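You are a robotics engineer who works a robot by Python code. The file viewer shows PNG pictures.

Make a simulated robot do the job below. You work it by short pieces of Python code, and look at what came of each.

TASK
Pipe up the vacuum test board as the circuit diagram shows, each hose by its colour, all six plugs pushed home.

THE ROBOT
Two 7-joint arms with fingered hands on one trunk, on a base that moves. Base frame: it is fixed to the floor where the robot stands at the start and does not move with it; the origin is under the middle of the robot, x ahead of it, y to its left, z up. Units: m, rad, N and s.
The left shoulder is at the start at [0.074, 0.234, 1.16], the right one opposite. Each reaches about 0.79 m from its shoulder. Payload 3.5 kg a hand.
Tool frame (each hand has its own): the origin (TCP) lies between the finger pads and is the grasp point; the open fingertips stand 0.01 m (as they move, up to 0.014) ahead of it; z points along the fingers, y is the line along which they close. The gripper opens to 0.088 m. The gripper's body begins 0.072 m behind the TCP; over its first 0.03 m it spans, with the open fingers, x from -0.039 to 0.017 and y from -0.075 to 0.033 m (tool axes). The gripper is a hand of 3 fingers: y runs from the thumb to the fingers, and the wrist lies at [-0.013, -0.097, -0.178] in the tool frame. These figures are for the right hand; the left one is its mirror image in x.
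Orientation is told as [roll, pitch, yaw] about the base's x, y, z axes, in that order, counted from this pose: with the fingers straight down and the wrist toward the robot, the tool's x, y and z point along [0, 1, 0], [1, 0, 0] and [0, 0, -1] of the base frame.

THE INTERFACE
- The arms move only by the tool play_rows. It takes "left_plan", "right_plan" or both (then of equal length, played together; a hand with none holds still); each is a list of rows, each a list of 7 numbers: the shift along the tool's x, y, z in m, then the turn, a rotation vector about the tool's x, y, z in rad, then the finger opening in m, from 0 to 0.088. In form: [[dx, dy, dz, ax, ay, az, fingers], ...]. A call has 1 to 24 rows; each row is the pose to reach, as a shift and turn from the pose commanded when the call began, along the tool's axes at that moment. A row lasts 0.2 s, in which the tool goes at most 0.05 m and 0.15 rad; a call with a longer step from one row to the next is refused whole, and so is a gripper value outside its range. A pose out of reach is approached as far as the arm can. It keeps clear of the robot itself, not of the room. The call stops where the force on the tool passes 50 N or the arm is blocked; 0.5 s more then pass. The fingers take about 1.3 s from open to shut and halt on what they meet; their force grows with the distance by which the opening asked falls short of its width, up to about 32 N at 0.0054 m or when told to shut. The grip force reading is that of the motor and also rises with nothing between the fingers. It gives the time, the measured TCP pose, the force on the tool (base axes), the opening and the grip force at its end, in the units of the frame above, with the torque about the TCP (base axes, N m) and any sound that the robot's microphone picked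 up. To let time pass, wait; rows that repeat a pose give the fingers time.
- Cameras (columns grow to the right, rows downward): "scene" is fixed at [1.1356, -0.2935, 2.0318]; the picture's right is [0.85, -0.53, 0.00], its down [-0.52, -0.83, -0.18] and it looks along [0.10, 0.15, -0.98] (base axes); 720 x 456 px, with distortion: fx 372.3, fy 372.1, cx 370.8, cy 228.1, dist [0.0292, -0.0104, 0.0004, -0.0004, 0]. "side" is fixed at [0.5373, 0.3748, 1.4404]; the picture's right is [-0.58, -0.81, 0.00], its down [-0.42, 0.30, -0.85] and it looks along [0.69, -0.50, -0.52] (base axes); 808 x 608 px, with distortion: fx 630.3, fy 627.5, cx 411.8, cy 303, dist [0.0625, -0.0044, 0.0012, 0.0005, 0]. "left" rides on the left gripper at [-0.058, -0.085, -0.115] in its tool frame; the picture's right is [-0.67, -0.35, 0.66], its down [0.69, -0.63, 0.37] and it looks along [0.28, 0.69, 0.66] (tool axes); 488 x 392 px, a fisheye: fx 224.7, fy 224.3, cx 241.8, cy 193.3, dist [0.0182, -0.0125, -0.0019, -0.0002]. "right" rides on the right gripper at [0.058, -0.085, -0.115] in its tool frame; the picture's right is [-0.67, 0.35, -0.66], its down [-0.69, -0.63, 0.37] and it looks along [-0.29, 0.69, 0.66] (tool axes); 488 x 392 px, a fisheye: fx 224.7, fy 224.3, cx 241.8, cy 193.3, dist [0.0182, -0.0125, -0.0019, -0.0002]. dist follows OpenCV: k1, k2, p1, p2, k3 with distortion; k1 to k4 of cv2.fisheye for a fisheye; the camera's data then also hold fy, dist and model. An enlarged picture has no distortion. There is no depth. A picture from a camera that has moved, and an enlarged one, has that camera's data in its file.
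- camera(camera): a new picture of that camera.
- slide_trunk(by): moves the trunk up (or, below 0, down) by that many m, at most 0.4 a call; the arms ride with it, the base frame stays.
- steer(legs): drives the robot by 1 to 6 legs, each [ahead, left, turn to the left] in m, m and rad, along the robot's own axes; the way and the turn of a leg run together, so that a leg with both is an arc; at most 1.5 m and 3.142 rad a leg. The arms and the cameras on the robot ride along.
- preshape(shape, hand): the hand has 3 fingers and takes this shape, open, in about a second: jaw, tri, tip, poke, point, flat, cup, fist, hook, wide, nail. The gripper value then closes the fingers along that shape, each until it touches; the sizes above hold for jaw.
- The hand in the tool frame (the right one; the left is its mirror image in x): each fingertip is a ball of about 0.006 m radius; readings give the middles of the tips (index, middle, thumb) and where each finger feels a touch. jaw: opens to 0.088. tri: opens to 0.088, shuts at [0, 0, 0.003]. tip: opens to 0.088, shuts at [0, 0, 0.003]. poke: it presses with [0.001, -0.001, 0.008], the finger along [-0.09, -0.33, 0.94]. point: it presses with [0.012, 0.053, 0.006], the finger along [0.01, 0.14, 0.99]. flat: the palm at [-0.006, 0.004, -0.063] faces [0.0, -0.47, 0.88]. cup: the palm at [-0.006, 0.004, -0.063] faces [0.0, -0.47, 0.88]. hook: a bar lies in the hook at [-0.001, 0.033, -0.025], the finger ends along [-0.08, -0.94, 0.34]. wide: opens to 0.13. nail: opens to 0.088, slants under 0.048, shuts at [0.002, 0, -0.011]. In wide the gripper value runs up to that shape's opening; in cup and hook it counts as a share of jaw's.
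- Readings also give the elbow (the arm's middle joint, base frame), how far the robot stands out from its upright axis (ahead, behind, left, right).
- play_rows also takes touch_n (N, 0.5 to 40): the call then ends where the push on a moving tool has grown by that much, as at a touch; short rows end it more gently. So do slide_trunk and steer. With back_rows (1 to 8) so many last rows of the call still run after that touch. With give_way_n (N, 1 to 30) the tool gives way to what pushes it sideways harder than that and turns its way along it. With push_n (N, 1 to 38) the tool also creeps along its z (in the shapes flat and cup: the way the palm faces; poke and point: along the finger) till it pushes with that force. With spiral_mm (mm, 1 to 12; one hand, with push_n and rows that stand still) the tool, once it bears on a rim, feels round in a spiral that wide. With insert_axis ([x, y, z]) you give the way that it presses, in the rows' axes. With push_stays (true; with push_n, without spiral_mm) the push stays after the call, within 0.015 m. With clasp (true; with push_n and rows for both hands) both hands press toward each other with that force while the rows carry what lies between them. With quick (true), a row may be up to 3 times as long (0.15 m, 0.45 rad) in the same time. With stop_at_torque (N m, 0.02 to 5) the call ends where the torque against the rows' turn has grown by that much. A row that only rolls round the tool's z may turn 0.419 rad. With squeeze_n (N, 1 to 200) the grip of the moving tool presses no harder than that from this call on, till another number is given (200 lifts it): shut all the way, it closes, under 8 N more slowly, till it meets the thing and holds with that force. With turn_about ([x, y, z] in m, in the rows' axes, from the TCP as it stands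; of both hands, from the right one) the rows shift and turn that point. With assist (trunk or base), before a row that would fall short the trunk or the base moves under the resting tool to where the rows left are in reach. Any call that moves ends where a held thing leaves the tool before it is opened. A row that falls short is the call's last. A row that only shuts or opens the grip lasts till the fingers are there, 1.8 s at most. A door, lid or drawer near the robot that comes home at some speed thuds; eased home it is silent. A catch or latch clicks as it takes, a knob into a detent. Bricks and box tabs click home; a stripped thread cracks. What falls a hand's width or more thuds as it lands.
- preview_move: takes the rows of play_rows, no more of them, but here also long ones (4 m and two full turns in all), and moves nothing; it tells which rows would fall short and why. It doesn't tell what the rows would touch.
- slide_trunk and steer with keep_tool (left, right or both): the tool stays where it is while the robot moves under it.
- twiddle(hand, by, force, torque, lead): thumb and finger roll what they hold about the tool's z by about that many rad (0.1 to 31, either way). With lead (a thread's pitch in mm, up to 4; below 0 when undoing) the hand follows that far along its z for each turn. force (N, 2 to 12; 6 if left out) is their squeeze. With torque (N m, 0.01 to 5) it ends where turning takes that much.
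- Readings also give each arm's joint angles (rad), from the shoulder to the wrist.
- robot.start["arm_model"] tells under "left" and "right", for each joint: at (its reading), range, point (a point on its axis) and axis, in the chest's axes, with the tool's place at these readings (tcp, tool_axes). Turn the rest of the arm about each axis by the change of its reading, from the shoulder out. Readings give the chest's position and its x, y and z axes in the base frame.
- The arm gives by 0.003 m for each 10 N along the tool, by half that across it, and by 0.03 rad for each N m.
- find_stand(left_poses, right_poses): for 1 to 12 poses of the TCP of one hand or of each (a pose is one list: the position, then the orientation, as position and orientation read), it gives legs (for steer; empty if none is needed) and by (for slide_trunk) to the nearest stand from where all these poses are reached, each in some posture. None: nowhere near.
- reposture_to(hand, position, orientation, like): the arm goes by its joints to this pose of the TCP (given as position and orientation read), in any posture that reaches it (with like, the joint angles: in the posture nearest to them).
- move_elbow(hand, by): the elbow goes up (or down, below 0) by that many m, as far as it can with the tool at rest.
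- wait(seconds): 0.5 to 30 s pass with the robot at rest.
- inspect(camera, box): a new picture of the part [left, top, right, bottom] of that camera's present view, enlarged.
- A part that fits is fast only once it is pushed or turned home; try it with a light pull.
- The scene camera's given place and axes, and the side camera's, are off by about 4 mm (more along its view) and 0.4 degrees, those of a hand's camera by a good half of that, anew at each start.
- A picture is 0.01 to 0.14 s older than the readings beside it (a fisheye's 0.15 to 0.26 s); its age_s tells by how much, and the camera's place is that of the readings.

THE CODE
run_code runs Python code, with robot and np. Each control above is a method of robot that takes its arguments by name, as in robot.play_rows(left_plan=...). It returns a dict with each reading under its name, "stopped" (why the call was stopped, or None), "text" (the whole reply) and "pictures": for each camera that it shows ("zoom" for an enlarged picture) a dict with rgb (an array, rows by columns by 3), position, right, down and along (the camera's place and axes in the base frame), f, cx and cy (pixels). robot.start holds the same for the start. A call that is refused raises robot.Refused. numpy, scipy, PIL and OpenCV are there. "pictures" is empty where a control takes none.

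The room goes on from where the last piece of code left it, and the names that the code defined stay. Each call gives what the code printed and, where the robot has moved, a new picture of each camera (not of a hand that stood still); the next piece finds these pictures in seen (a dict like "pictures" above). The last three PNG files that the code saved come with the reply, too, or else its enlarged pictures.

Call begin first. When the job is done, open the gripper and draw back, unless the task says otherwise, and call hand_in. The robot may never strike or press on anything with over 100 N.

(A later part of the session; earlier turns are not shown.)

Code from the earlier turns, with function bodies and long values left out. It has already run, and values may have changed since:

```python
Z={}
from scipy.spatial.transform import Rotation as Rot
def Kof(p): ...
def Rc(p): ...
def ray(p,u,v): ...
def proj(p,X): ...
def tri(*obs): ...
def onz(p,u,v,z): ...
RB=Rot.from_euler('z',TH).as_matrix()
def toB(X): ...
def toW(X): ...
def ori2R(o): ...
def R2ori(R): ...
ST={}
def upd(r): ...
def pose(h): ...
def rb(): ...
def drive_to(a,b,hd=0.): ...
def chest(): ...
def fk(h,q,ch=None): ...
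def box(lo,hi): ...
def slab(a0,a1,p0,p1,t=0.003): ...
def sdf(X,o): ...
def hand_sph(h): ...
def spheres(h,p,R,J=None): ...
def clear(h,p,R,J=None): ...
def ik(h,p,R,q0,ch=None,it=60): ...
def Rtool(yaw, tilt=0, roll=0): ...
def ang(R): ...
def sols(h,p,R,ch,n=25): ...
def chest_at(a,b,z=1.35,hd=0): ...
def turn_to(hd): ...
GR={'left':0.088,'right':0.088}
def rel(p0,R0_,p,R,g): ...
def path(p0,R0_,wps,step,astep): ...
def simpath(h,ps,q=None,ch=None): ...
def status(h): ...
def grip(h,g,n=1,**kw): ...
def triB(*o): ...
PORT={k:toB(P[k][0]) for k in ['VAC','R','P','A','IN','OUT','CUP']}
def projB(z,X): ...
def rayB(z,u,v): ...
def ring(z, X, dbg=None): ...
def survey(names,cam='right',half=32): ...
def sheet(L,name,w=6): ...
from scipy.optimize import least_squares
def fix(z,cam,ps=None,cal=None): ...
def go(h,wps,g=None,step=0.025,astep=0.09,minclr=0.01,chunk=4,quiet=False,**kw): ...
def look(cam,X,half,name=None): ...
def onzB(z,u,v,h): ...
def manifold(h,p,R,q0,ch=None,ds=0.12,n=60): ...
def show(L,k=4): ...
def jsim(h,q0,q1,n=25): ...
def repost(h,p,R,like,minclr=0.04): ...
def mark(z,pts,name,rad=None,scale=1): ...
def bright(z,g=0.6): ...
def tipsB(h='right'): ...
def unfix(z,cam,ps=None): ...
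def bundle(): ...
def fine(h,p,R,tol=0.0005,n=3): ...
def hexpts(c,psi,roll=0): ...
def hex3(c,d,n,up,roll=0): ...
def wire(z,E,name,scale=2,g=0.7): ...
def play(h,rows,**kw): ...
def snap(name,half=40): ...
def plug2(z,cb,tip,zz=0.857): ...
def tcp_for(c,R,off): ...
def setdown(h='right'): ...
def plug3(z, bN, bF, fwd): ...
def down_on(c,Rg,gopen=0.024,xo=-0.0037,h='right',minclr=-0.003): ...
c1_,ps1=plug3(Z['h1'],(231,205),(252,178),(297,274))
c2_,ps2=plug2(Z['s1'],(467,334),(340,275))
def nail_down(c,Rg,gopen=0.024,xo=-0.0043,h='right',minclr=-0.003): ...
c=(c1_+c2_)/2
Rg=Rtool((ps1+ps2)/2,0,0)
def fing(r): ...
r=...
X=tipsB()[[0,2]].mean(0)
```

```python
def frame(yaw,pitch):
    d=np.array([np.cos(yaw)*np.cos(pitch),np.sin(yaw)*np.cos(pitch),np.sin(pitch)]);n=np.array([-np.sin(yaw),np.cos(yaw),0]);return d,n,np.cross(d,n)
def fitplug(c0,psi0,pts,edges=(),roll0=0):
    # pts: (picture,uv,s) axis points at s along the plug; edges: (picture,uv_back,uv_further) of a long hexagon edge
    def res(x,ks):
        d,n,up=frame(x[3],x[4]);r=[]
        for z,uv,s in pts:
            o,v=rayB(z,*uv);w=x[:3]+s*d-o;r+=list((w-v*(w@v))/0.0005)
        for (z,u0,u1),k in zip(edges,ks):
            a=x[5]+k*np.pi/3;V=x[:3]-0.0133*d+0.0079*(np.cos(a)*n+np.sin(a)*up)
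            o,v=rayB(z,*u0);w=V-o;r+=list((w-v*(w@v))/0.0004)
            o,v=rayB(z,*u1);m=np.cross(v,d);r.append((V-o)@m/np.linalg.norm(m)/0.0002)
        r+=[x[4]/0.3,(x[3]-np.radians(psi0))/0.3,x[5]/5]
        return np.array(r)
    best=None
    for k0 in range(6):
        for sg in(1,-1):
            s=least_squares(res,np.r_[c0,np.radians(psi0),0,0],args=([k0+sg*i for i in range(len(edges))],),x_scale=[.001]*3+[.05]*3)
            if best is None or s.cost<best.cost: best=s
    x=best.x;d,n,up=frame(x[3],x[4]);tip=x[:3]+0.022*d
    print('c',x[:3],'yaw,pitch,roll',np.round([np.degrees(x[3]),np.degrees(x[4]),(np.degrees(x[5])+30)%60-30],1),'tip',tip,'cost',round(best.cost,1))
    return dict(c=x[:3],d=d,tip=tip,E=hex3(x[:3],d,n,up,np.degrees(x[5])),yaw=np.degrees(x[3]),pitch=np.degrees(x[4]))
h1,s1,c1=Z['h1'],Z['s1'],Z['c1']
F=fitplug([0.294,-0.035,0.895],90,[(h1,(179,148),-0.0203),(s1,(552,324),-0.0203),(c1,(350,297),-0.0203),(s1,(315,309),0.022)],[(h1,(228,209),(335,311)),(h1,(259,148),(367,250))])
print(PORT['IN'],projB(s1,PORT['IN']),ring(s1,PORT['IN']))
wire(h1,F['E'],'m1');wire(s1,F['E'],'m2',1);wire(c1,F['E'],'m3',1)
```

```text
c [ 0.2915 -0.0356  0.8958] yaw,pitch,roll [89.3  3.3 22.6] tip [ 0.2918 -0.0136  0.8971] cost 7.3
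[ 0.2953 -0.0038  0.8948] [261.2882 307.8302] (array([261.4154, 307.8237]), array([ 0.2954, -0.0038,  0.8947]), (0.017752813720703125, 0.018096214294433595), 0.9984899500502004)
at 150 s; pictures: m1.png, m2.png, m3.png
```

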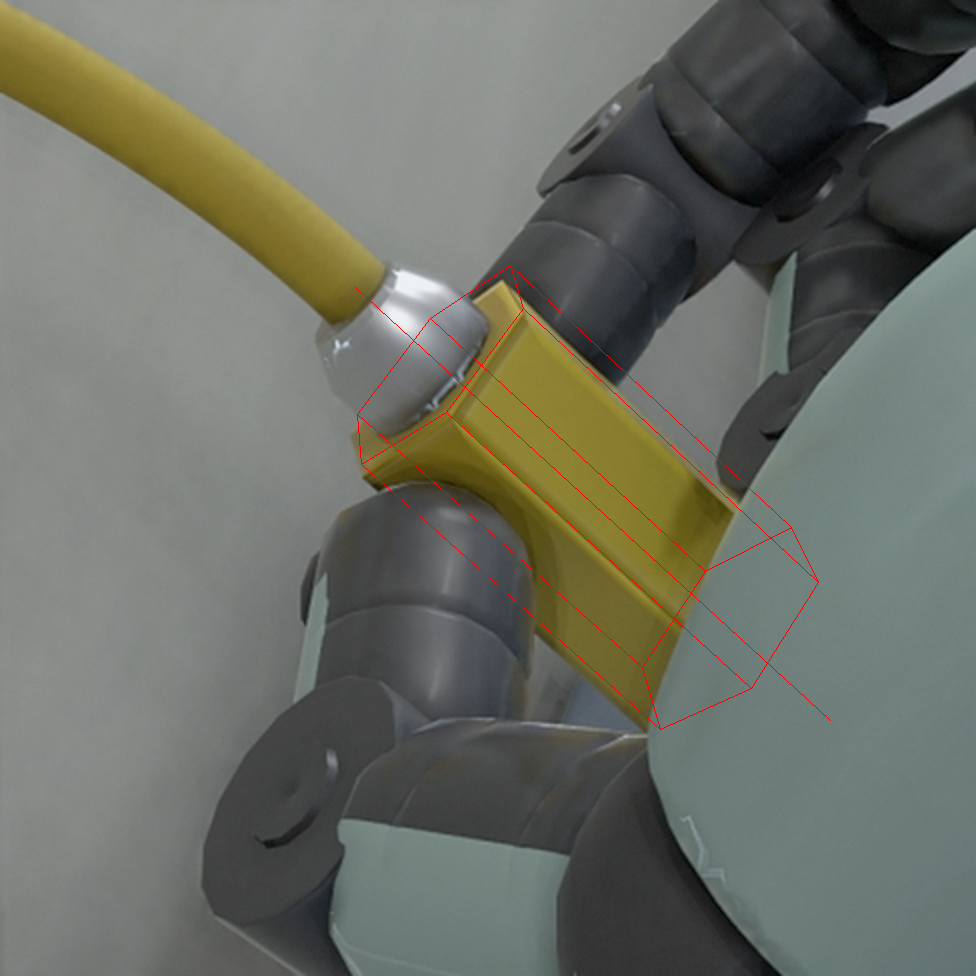

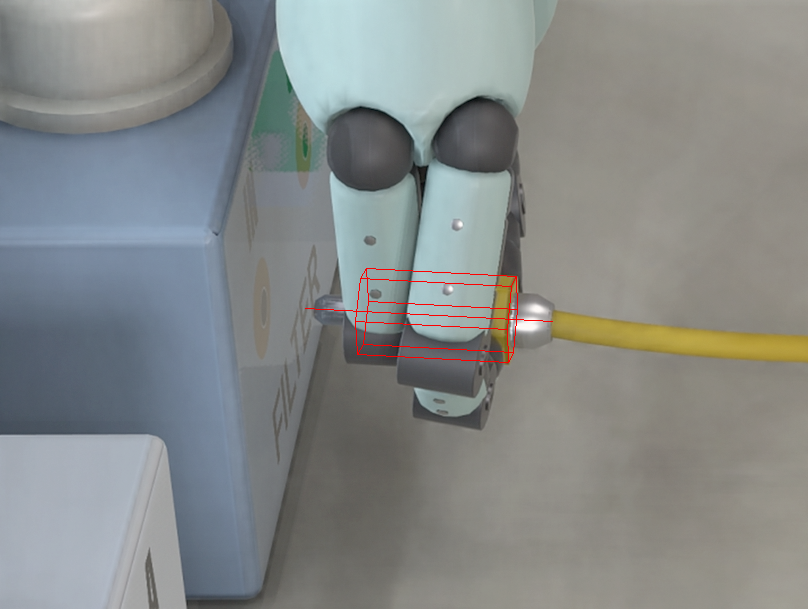

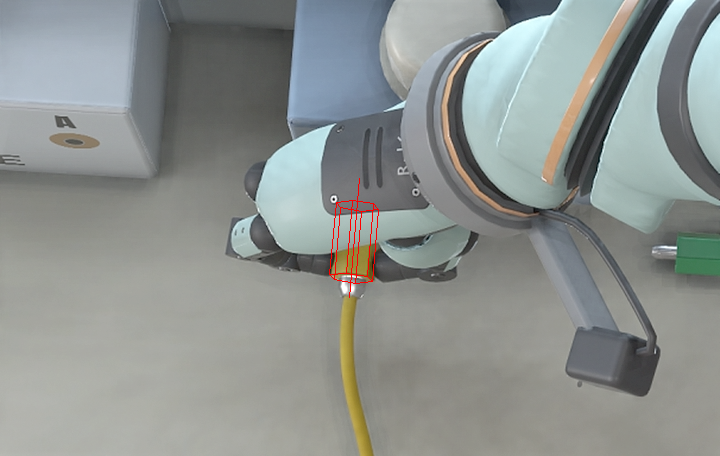

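```python
print('dome',triB((fix(Z['b'],'scene'),190,103),(fix(Z['d'],'side'),228,274)),'front',onzB(fix(Z['b'],'scene'),190,140,0.96))
print('fixed only',triB((s1,552,324),(c1,350,297)))
r=play('right',[[0,0,0,0,0,0,0.0]]*4,squeeze_n=10)
def aim(F,port,gap,R=None,h='right'):
    p,R0_=pose(h);R=R0_ if R is None else R
    t=R0_.T@(F['tip']-p);return PORT[port]+[0,-gap,0]-R@t
Rn=Rtool(90.5,-1.5);pt=aim(F,'IN',0.004,Rn);print(pt)
fine('right',pt,Rn,tol=0.0007,n=3)
X=tipsB()[[0,2]].mean(0)
look('right',X,45,'h1');look('side',X+[0,0.012,0],36,'s1');look('scene',X+[0,0.012,0],26,'c1')
```

```text
dome (array([0.3216, 0.025 , 0.957 ]), [0.0004, 0.0004]) front [0.3231 0.0058 0.96  ]
fixed only (array([ 0.2914, -0.0557,  0.8941]), [0.0001, 0.0001])
right p [ 0.2925 -0.0393  0.8836] ang [90.38  0.   -0.11] w 0.0097 gf 10.0 F [-0.1  0.2  0.5] clr (0.009, 'k3', 'hand4') q [ 0.99  1.14 -1.92  1.27  0.1   0.35  1.06] stop None
   tips [[0.0032, 0.0091, -0.0106], [-0.0073, -0.0024, -0.0493], [0.002, -0.0117, -0.0115]] touch [[0.0026, 0.0056, -0.0113], None, [0.0026, -0.0074, -0.0111]] []
[ 0.2961 -0.0332  0.8807]
right p [ 0.2938 -0.0326  0.8822] ang [90.32 -1.72 -0.17] w 0.0097 gf 10.0 F [-0.1  0.  -0.5] clr (0.005, 'k3', 'hand4') q [ 0.97  1.14 -1.9   1.27  0.11  0.33  1.04] stop None
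at 152 s; pictures: scene, right, side, h1.png, s1.png, c1.png
```

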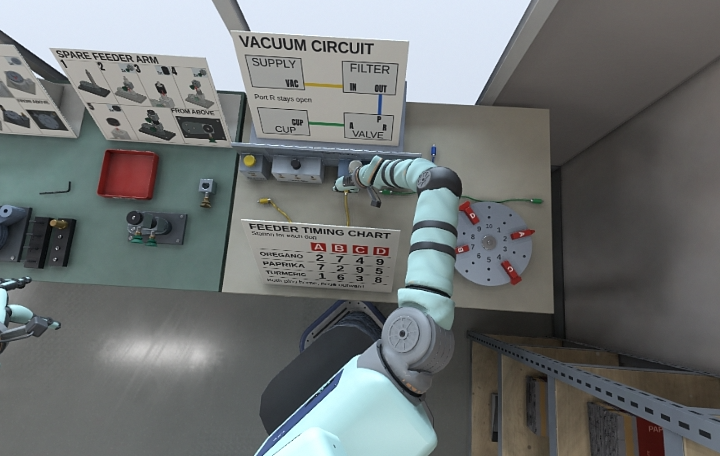

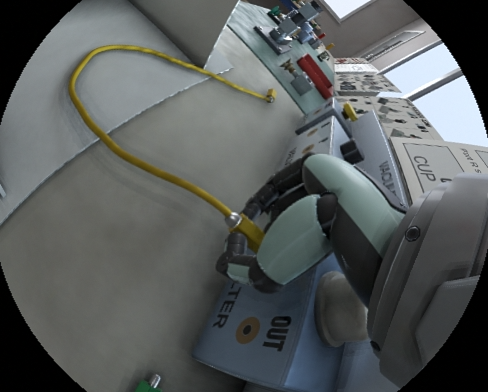

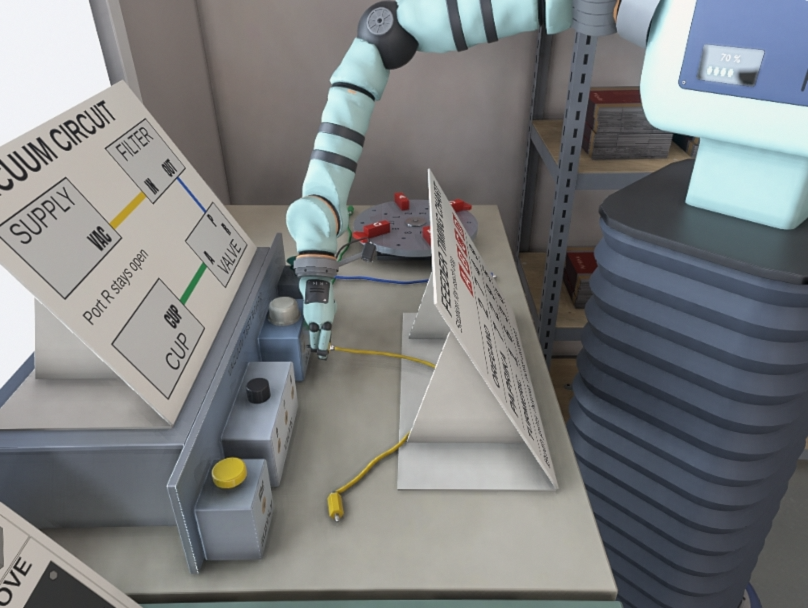

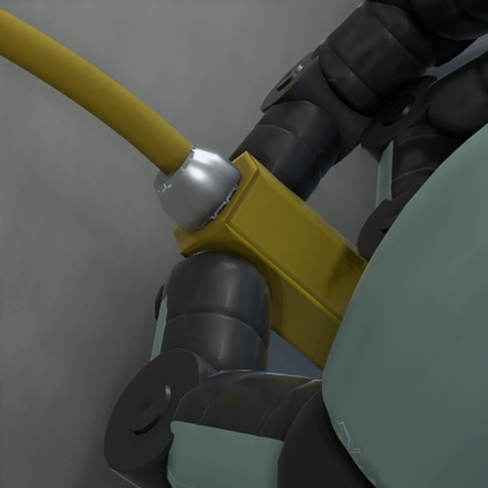

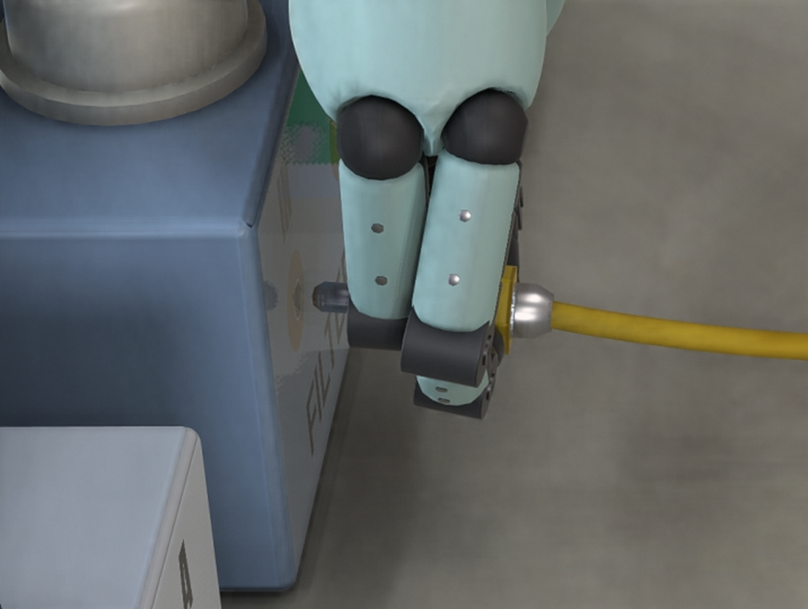

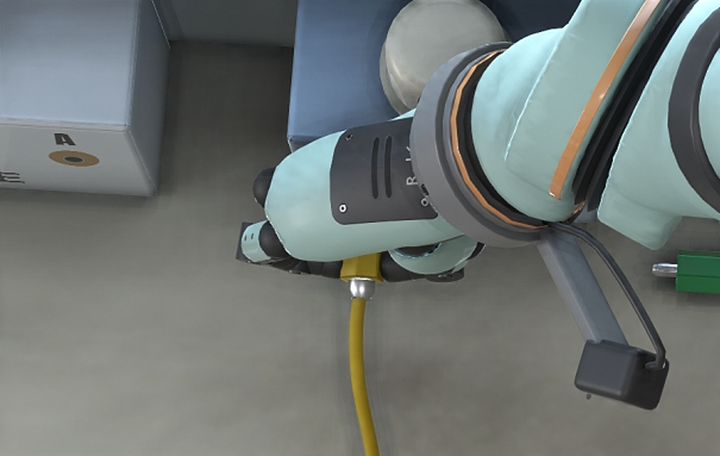

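```python
def fine(h,p,R,tol=0.0006,n=6,gain=0.6,verbose=False):
    p=np.array(p,float)
    for i in range(n):
        p0,R0_=pose(h);e=p-p0;rv=Rot.from_matrix(R0_.T@R).as_rotvec()
        if verbose: print(np.round(e*1000,1))
        if np.linalg.norm(e)<tol and np.linalg.norm(rv)<0.012: break
        assert np.linalg.norm(e)<0.02
        g=1 if np.linalg.norm(e)>0.004 else gain
        row=[*map(float,R0_.T@e*g),*map(float,rv*(1 if np.linalg.norm(rv)>0.01 else 0)),float(GR[h])];upd(robot.play_rows(**{h+'_plan':[row]}))
    status(h)
h1,s1,c1=Z['h1'],Z['s1'],Z['c1']
F=fitplug([0.294,-0.03,0.895],90,[(h1,(177,162),-0.0203),(s1,(552,314),-0.0203),(c1,(360,298),-0.0203),(s1,(312,296),0.022)],[(h1,(224,220),(337,320)),(h1,(256,160),(365,262))])
print('fixed only',triB((s1,552,314),(c1,360,298)),projB(s1,PORT['IN']))
Rn=Rtool(90.5,0);pt=aim(F,'IN',0.003,Rn);print(pt)
fine('right',pt,Rn,verbose=True)
X=tipsB()[[0,2]].mean(0)
look('side',X+[0,0.012,0],36,'s1');print(projB(Z['s1'],PORT['IN']))
```

```text
c [ 0.2943 -0.0288  0.8944] yaw,pitch,roll [90.2  5.1 19. ] tip [ 0.2942 -0.0069  0.8964] cost 3.3
fixed only (array([ 0.2943, -0.0491,  0.8924]), [0.0003, 0.0003]) [295.1882 299.7302]
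[ 0.295  -0.0329  0.8814]
[ 1.2 -0.3 -0.8]
[-0.4 -0.8  0.7]
[-0.3 -0.7  0.5]
[ 0.9  0.4 -1.3]
[-0.  -0.3 -0.6]
[ 0.3 -0.5 -0.9]
right p [ 0.2964 -0.0348  0.8824] ang [90.73 -0.23 -0.06] w 0.0097 gf 10.4 F [ 0.1 -0.2 -0.1] clr (0.004, 'k3', 'hand4') q [ 0.98  1.13 -1.92  1.24  0.09  0.39  1.05] stop None
[282.5882 307.8302]
at 155 s; pictures: scene, side, s1.png
```

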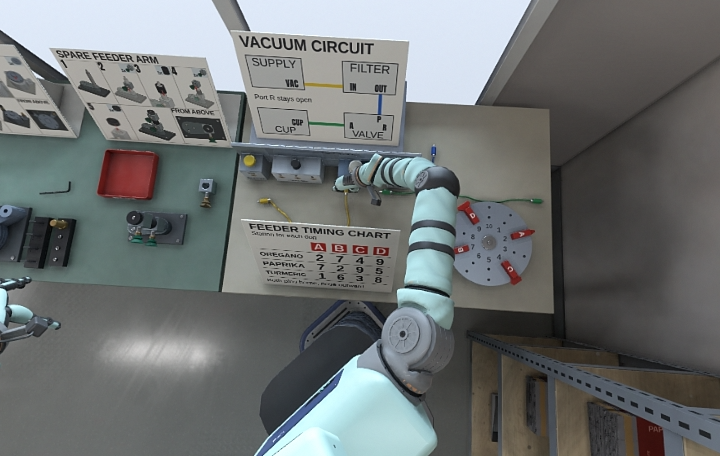

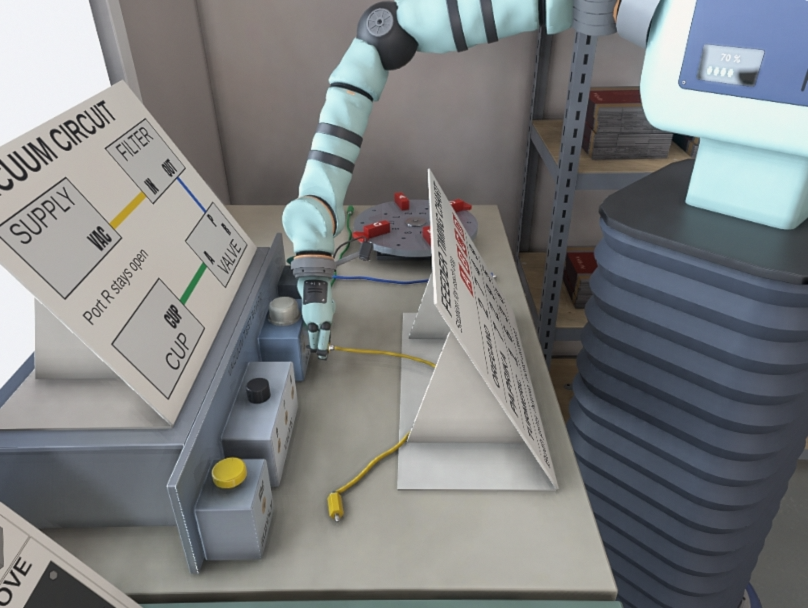

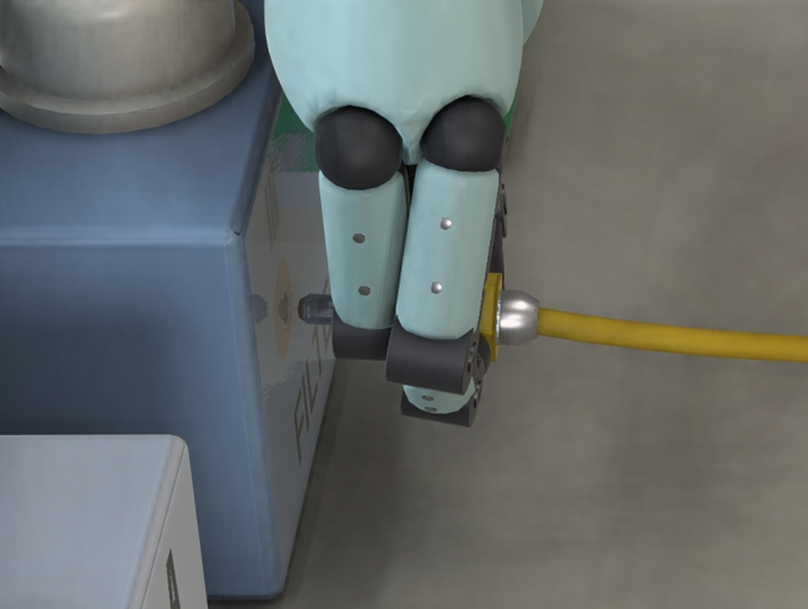

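```python
def shift(h,dB,n=1,g=None,**kw):
    p,R=pose(h);v=R.T@np.array(dB,float);g=GR[h] if g is None else g
    return play(h,[[*(v*(i+1)/n),0,0,0,g] for i in range(n)],**kw)
r=shift('right',[0,0.013,0],13,touch_n=4)
X=tipsB()[[0,2]].mean(0)
look('right',X,45,'h1');look('side',X+[0,0.012,0],36,'s1');look('scene',X+[0,0.012,0],26,'c1')
```

```text
right p [ 0.2958 -0.0276  0.8822] ang [90.73 -0.23 -0.06] w 0.009 gf 10.0 F [ 0.9 -1.9 -0.5] clr (-0.002, 'k3', 'hand4') q [ 0.99  1.12 -1.93  1.2   0.08  0.42  1.06] stop stopped in row 10 (right hand): the force on the tool changed by as much as was asked; the commanded pose now lies on the row's line, as far along as the tool got
   tips [[0.0032, 0.0091, -0.0106], [-0.0073, -0.0024, -0.0493], [0.0032, -0.012, -0.0118]] touch [[0.0024, 0.0063, -0.0114], None, [0.0032, -0.0081, -0.0104]] []
at 158 s; pictures: scene, right, side, h1.png, s1.png, c1.png
```

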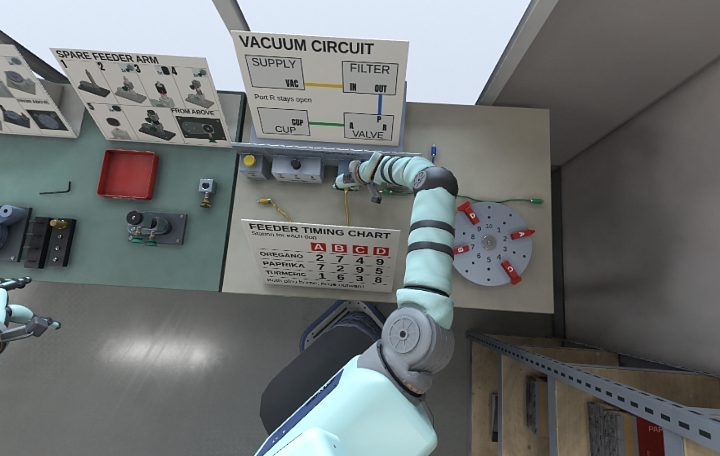

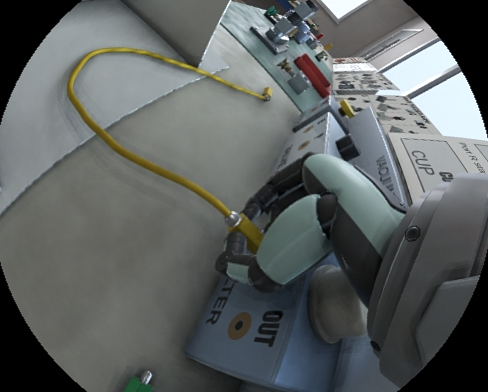

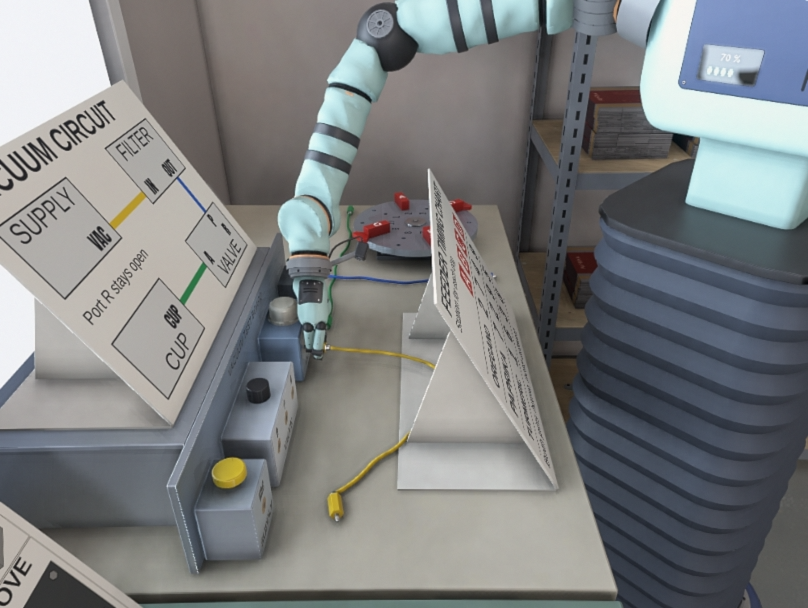

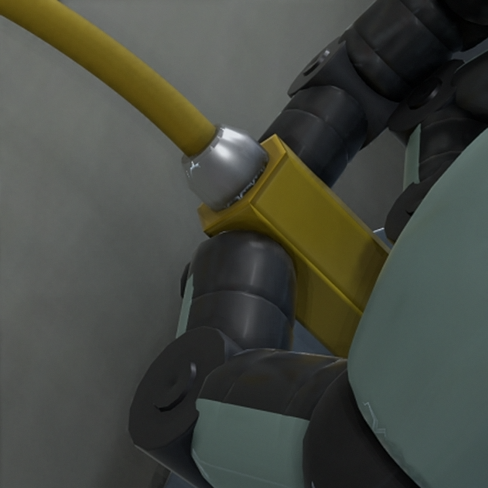

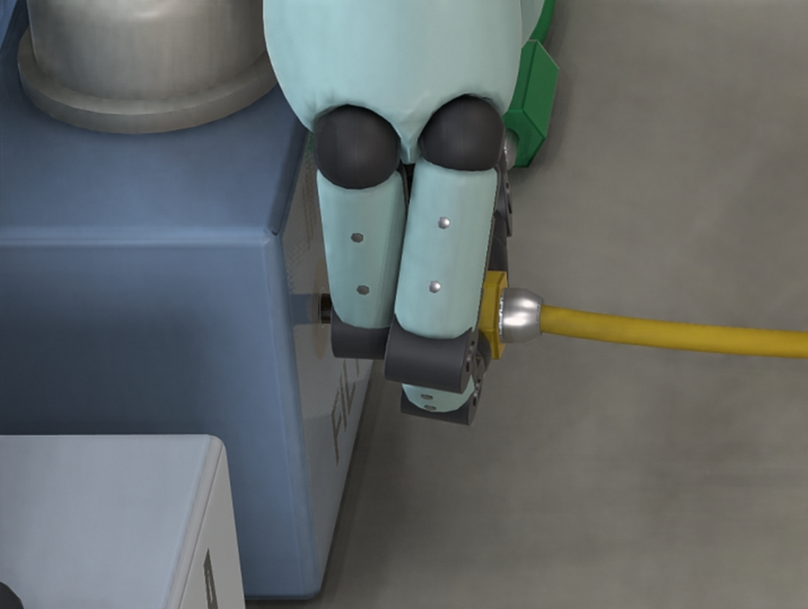

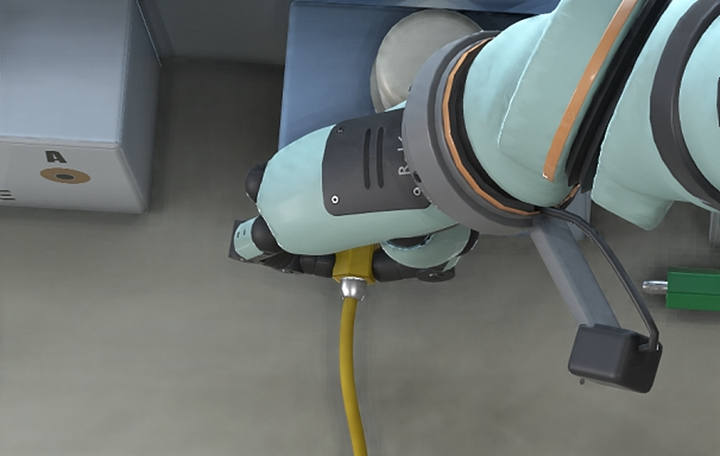

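```python
r=play('right',[[0,0,0,0,0,0,0.0]]*3,squeeze_n=18)
r=shift('right',[0,0.009,0],12,touch_n=12);print(r['text'][-900:]);print(RB.T@ST['right_torque'])
X=tipsB()[[0,2]].mean(0)
look('right',X,45,'h1');look('side',[0.2953,-0.02,0.8948],36,'s1');look('scene',X+[0,0.012,0],26,'c1')
```

```text
right p [ 0.2958 -0.0274  0.8824] ang [90.73 -0.23 -0.06] w 0.0077 gf 18.3 F [ 1.4 -1.  -0.2] clr (-0.002, 'k3', 'hand4') q [ 0.99  1.12 -1.94  1.2   0.08  0.42  1.06] stop None
   tips [[0.0037, 0.008, -0.0105], [-0.0073, -0.0024, -0.0493], [0.0032, -0.012, -0.0118]] touch [[0.0046, 0.005, -0.0117], None, [0.003, -0.0085, -0.0111]] []
right p [ 0.2951 -0.0225  0.881 ] ang [90.78 -0.23 -0.06] w 0.0077 gf 17.9 F [  0.5 -11.3  -0.8] clr (-0.007, 'k3', 'hand4') q [ 0.99  1.1  -1.94  1.16  0.08  0.45  1.05] stop None
   tips [[0.0037, 0.008, -0.0105], [-0.0073, -0.0024, -0.0493], [0.0039, -0.0117, -0.012]] touch [[0.0041, 0.0052, -0.0116], None, [0.0043, -0.0083, -0.0117]] []
86, 1.751, 1.881, -1.721, 1.459]
left_elbow: [0.4593, -0.3038, 1.4565]
right_position: [1.2468, 0.036, 0.881]
right_orientation: [-0.004, -0.001, 2.533]
right_force: [-6.2, -9.5, -0.8]
right_torque: [0.11, -0.08, 0.0]
right_gripper_width: 0.0077
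right_grip_force: 17.9
right_shape: nail
right_fingertips: [[0.0037, 0.008, -0.0105], [-0.0073, -0.0024, -0.0493], [0.0039, -0.0117, -0.012]]
right_touch: [[0.0041, 0.0052, -0.0116], -, [0.0043, -0.0083, -0.0117]]
right_joint angles: [0.986, 1.098, -1.939, 1.157, 0.075, 0.45, 1.054]
right_elbow: [1.3568, -0.1826, 1.2898]
right joints allow a turn about the tool's z of: [2.618, -0.873]
trunk travel left (down, up): [-0.426, 0.028]
robot x, y, heading: [0.9318, -0.4678, 1.734]
stands out: [0.582, 0.243, 0.504, 0.543]
chest position: [0.9373, -0.4945, 1.3523]
chest axes: [[-0.1666, 0.986, -0.0037], [-0.986, -0.1666, -0.0009], [-0.0015, 0.0035, 1.0]]
[ 0.136  -0.0009  0.    ]
at 161 s; pictures: scene, right, side, h1.png, s1.png, c1.png
```

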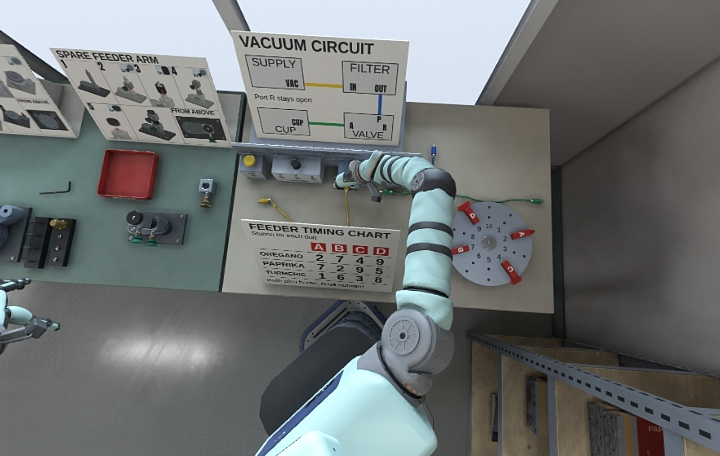

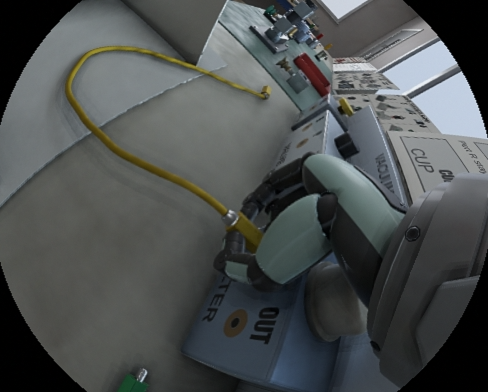

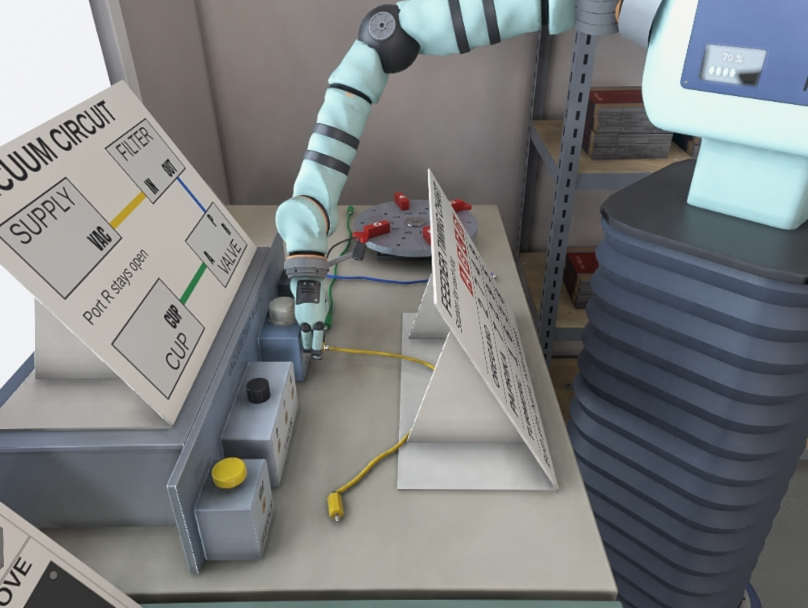

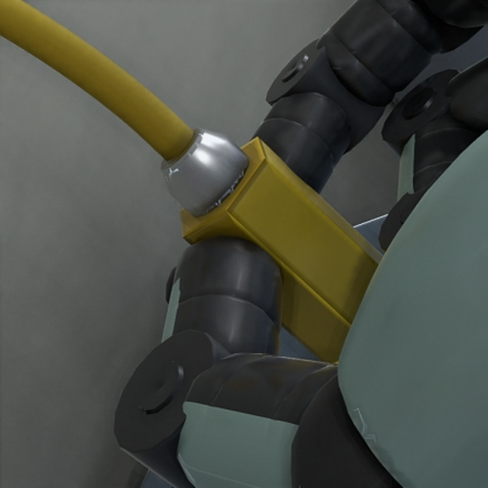

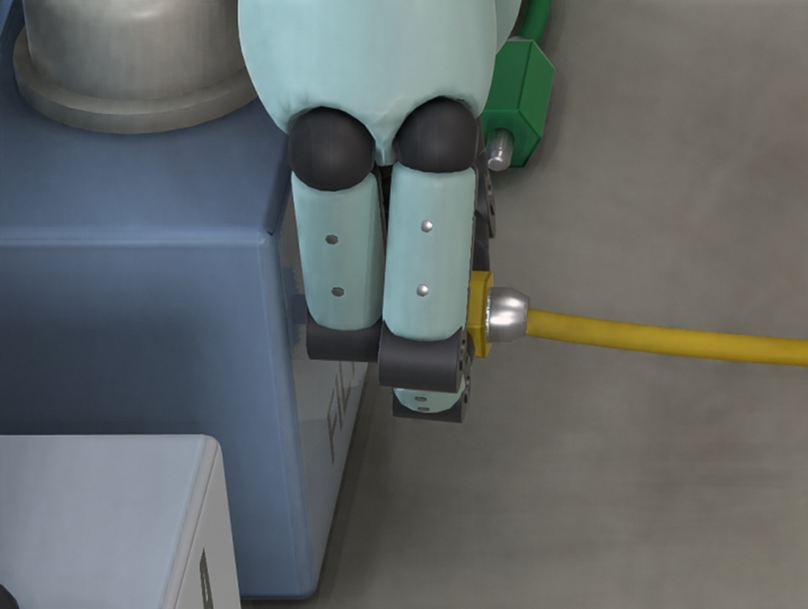

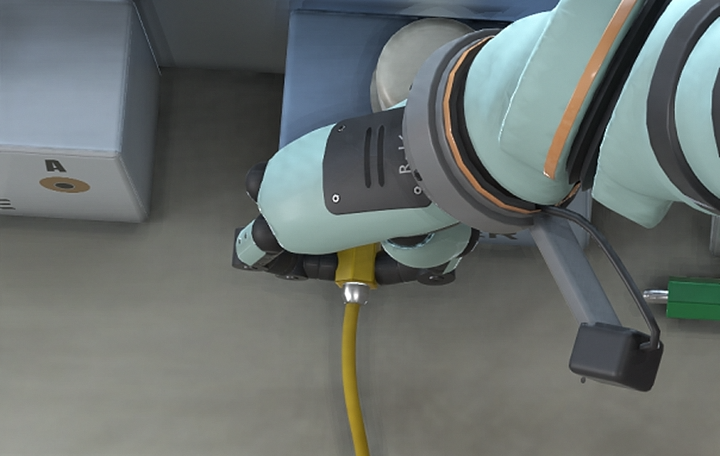

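```python
def depth(port,show='s1'):
    z=look('side',PORT[port]+[0,-0.018,0],36,show);print('port px',projB(z,PORT[port]),'home cone-back px',projB(z,PORT[port]+[0,-0.0336,0]),'hex back',projB(z,PORT[port]+[0,-0.0266,0]));return z
for i in range(4):
    r=shift('right',[0,0.0015,0],2)
    T=RB.T@ST['right_torque'];Fb=RB.T@ST['right_force'];print('   T',T,'lever',-T[0]/Fb[1],[l for l in r['text'].split('\n') if not l.startswith(('left_','right_','chest','trunk','robot x','stands','time','right joints'))])
    if Fb[1]<-19: break
X=tipsB()[[0,2]].mean(0)
look('right',X,45,'h1');depth('IN')
```

```text
right p [ 0.2947 -0.0218  0.8807] ang [90.78 -0.23 -0.06] w 0.0077 gf 18.0 F [ -0.5 -12.8  -1. ] clr (-0.008, 'k3', 'hand4') q [ 0.99  1.1  -1.94  1.15  0.07  0.46  1.05] stop None
   tips [[0.0037, 0.008, -0.0105], [-0.0073, -0.0024, -0.0493], [0.0054, -0.0116, -0.0122]] touch [[0.0042, 0.0046, -0.012], None, [0.0037, -0.009, -0.0106]] []
   T [ 0.1441  0.0049 -0.02  ] lever 0.01130197516818079 []
right p [ 0.2948 -0.0199  0.8806] ang [90.78 -0.34 -0.06] w 0.0077 gf 17.9 F [ 0.6 -9.9 -0.7] clr (-0.01, 'k3', 'hand4') q [ 0.99  1.09 -1.94  1.14  0.07  0.46  1.05] stop None
   tips [[0.0037, 0.008, -0.0105], [-0.0073, -0.0024, -0.0493], [0.0054, -0.0116, -0.0122]] touch [[0.0043, 0.005, -0.0109], [-0.0153, 0.0201, -0.026], [0.0039, -0.0087, -0.0106]] []
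   T [ 0.1348  0.0351 -0.01  ] lever 0.01359356935149438 []
right p [ 0.295  -0.0192  0.881 ] ang [90.78 -0.34 -0.06] w 0.0077 gf 18.4 F [ -0.8 -11.4  -0.7] clr (-0.01, 'k3', 'hand4') q [ 0.99  1.09 -1.94  1.13  0.07  0.47  1.05] stop None
   tips [[0.0037, 0.008, -0.0105], [-0.0073, -0.0024, -0.0493], [0.0054, -0.0116, -0.0122]] touch [[0.004, 0.0051, -0.0109], [-0.016, 0.0215, -0.0322], [0.0048, -0.0092, -0.0108]] []
   T [ 0.1616 -0.0194  0.05  ] lever 0.014170635042324336 ['heard: snap']
right p [ 0.2957 -0.0192  0.8809] ang [90.67  0.   -0.11] w 0.0077 gf 17.8 F [  0.9 -14.    0.5] clr (-0.011, 'k3', 'hand4') q [ 0.99  1.08 -1.95  1.12  0.07  0.48  1.06] stop None
   tips [[0.0037, 0.008, -0.0105], [-0.0073, -0.0024, -0.0493], [0.0054, -0.0116, -0.0122]] touch [[0.0038, 0.0045, -0.0105], [-0.0152, 0.0207, -0.0337], [0.0049, -0.0098, -0.0107]] []
   T [0.2662 0.0063 0.1   ] lever 0.01903735577757712 []
port px [303.5882 307.8302] home cone-back px [492.6705 307.824 ] hex back [453.2824 307.8253]
at 164 s; pictures: scene, right, side, h1.png, s1.png
```

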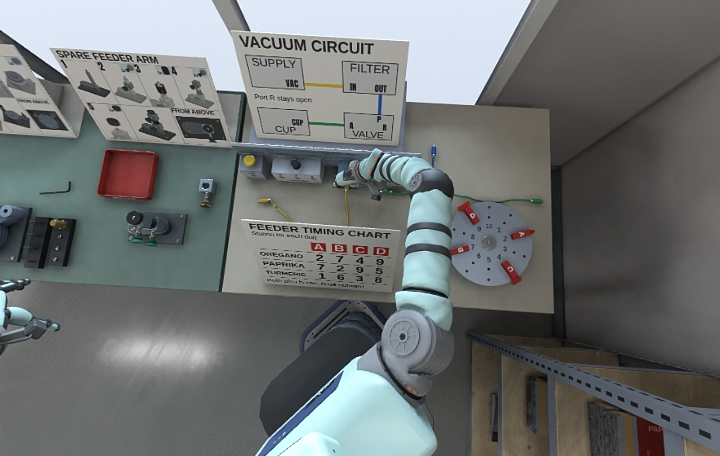

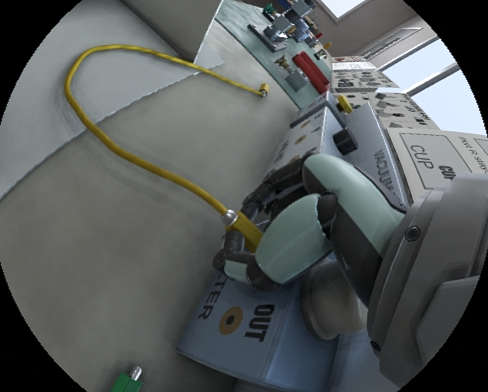

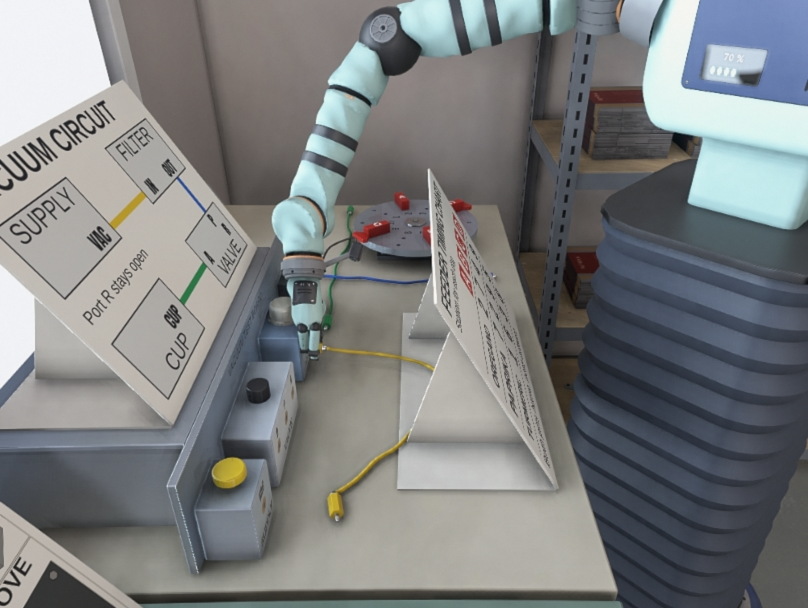

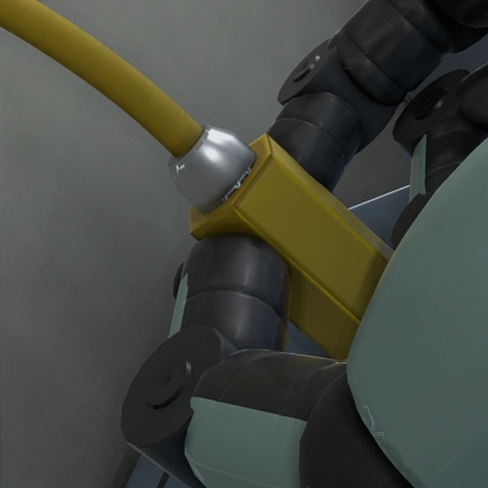

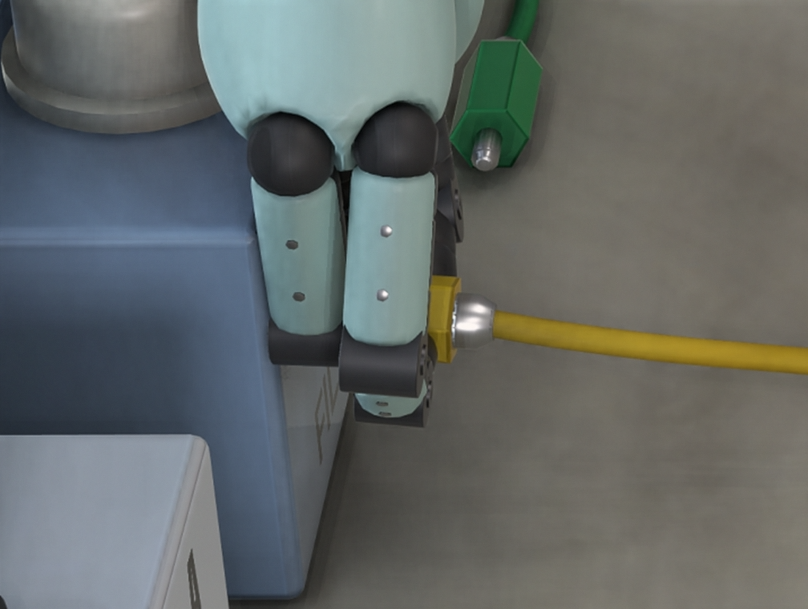

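```python
def play(h,rows,**kw):
    r=upd(robot.play_rows(**{h+'_plan':[[float(x) for x in w] for w in rows]},**kw));GR[h]=rows[-1][6];status(h)
    print('   tips',ST[h+'_fingertips'],'touch',r.get(h+'_touch'),[l for l in r['text'].split('\n') if not l.startswith(('left_','right_','chest','trunk','robot x','stands','time','right joints','left joints'))]);return r
r=shift('right',[0,-0.007,0.001],4)
for i in range(4):
    if (RB.T@ST['right_force'])[1]>2.5: break
    r=shift('right',[0,-0.0015,0],2)
depth('IN','s0')
```

```text
right p [ 0.2943 -0.0204  0.8825] ang [90.67 -0.11 -0.06] w 0.0077 gf 18.0 F [-0.4 -3.6 -1.6] clr (-0.009, 'k3', 'hand4') q [ 0.99  1.1  -1.94  1.16  0.07  0.45  1.06] stop None
   tips [[0.0037, 0.008, -0.0105], [-0.0073, -0.0024, -0.0493], [0.0041, -0.0118, -0.0117]] touch [[0.0044, 0.0052, -0.011], [-0.016, 0.0205, -0.0306], [0.004, -0.0088, -0.0101]] []
right p [ 0.2959 -0.0206  0.8812] ang [90.55  0.   -0.06] w 0.0076 gf 17.8 F [0.9 0.5 0.3] clr (-0.009, 'k3', 'hand4') q [ 0.99  1.1  -1.94  1.17  0.08  0.44  1.06] stop None
   tips [[0.0037, 0.008, -0.0105], [-0.0073, -0.0024, -0.0493], [0.0028, -0.012, -0.0119]] touch [[0.0042, 0.0055, -0.0113], None, [0.003, -0.0091, -0.0111]] []
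right p [ 0.2964 -0.0209  0.8814] ang [90.55  0.   -0.06] w 0.0076 gf 18.4 F [-0.2  1.8 -0.6] clr (-0.009, 'k3', 'hand4') q [ 0.99  1.11 -1.94  1.17  0.08  0.44  1.06] stop None
   tips [[0.0037, 0.008, -0.0105], [-0.0073, -0.0024, -0.0493], [0.0028, -0.012, -0.0119]] touch [[0.0035, 0.0045, -0.0111], None, [0.0024, -0.0087, -0.0105]] []
right p [ 0.2961 -0.0205  0.8813] ang [90.55  0.11 -0.06] w 0.0076 gf 17.9 F [ 0.   4.1 -0.5] clr (-0.009, 'k3', 'hand4') q [ 0.99  1.11 -1.94  1.18  0.08  0.44  1.06] stop None
   tips [[0.0037, 0.008, -0.0105], [-0.0073, -0.0024, -0.0493], [0.002, -0.0121, -0.0124]] touch [[0.0043, 0.0049, -0.0113], None, [0.0021, -0.0091, -0.0107]] []
port px [303.5882 307.8302] home cone-back px [492.6705 307.824 ] hex back [453.2824 307.8253]
at 167 s; pictures: scene, right, left, side, s0.png
```

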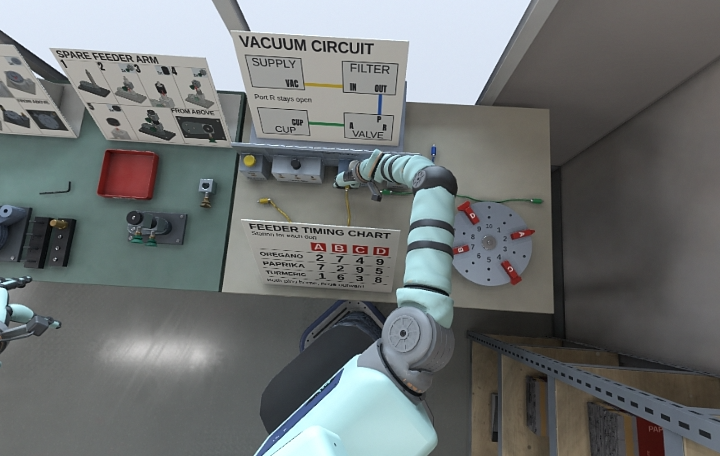

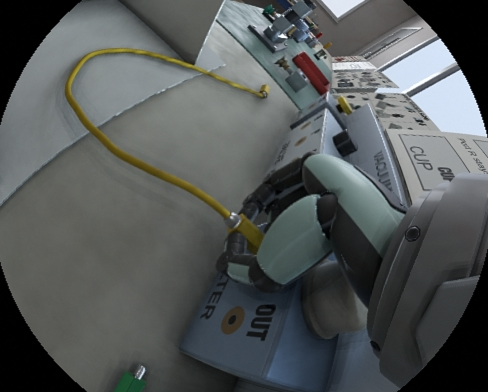

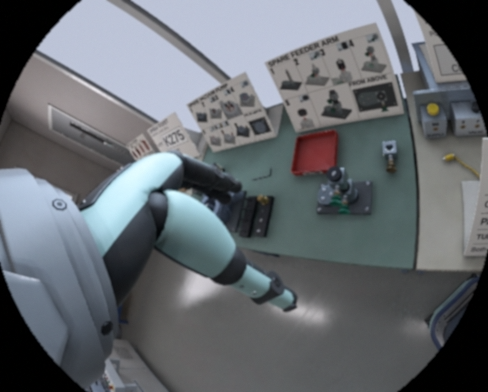

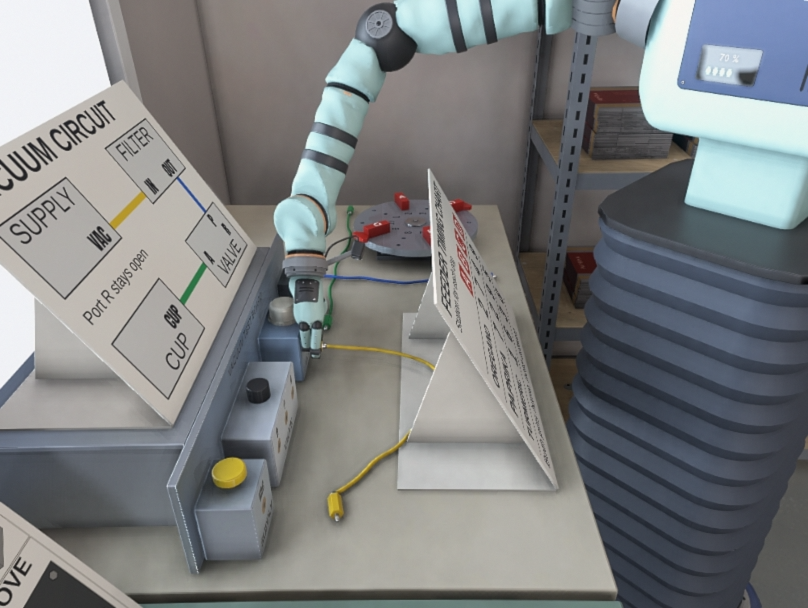

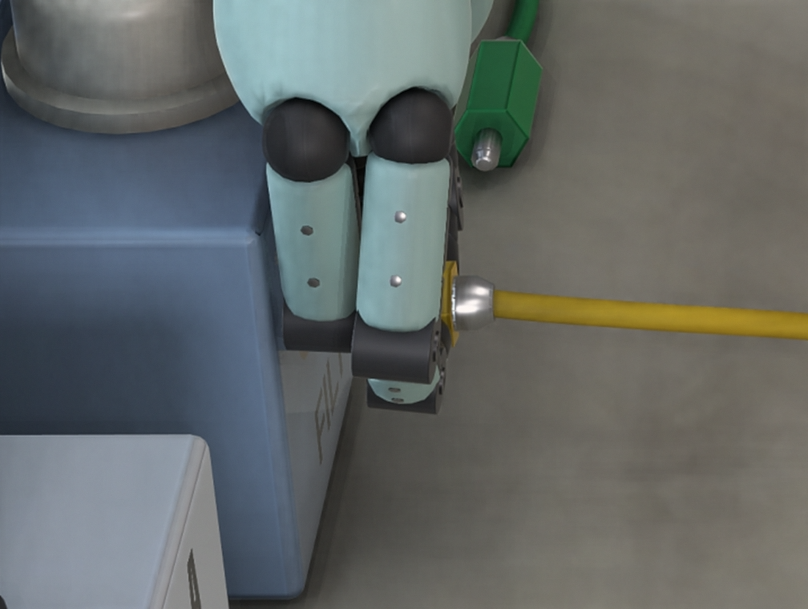

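```python
r=shift('right',[0,0.002,0],2)
r=play('right',[[0,0,0,0,0,0,0.028]]*2)
r=shift('right',[0,-0.012,0.004],3)
r=go('right',[([0.297,-0.045,0.925],Rtool(90,0))],step=0.01,chunk=8,minclr=-0.002)
depth('IN','s0');look('scene',[0.06,-0.07,0.86],45,'c1');look('side',[0.04,-0.07,0.857],50,'s1')
```

```text
right p [ 0.2962 -0.0203  0.8814] ang [90.55  0.11 -0.06] w 0.0073 gf 18.5 F [0.9 4.2 0.1] clr (-0.01, 'k3', 'hand4') q [ 0.99  1.11 -1.94  1.18  0.08  0.44  1.06] stop None
   tips [[0.0037, 0.008, -0.0105], [-0.0073, -0.0024, -0.0493], [0.002, -0.0121, -0.0124]] touch [[0.0041, 0.0048, -0.0108], None, [0.0024, -0.0087, -0.0107]] []
right p [ 0.2961 -0.021   0.8817] ang [90.67  0.   -0.06] w 0.0288 gf 0.0 F [-0.4 -0.2  0.2] clr (-0.009, 'k3', 'hand4') q [ 0.99  1.11 -1.94  1.18  0.08  0.44  1.06] stop None
   tips [[0.0013, 0.0206, -0.0107], [-0.0078, -0.0034, -0.0397], [0.0012, -0.0209, -0.0119]] touch None []
right p [ 0.2956 -0.0342  0.885 ] ang [90.55  0.   -0.06] w 0.0288 gf 0.1 F [-0.5  0.4 -0.7] clr (0.005, 'k3', 'hand4') q [ 1.    1.14 -1.94  1.26  0.09  0.38  1.07] stop None
   tips [[0.0013, 0.0206, -0.0107], [-0.0078, -0.0034, -0.0397], [0.0012, -0.0209, -0.0119]] touch None []
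right p [ 0.2966 -0.0451  0.9272] ang [90.04 -0.06 -0.06] w 0.0288 gf 0.1 F [-0.3  0.5  0.1] clr (0.032, 'k3', 'hand5') q [ 1.12  1.25 -2.01  1.46  0.09  0.29  1.14] stop None
  least clearance (0.032, 'k3', 'hand5')
port px [303.5882 307.8302] home cone-back px [492.6705 307.824 ] hex back [453.2824 307.8253]
at 172 s; pictures: scene, right, side, s0.png, c1.png, s1.png
```

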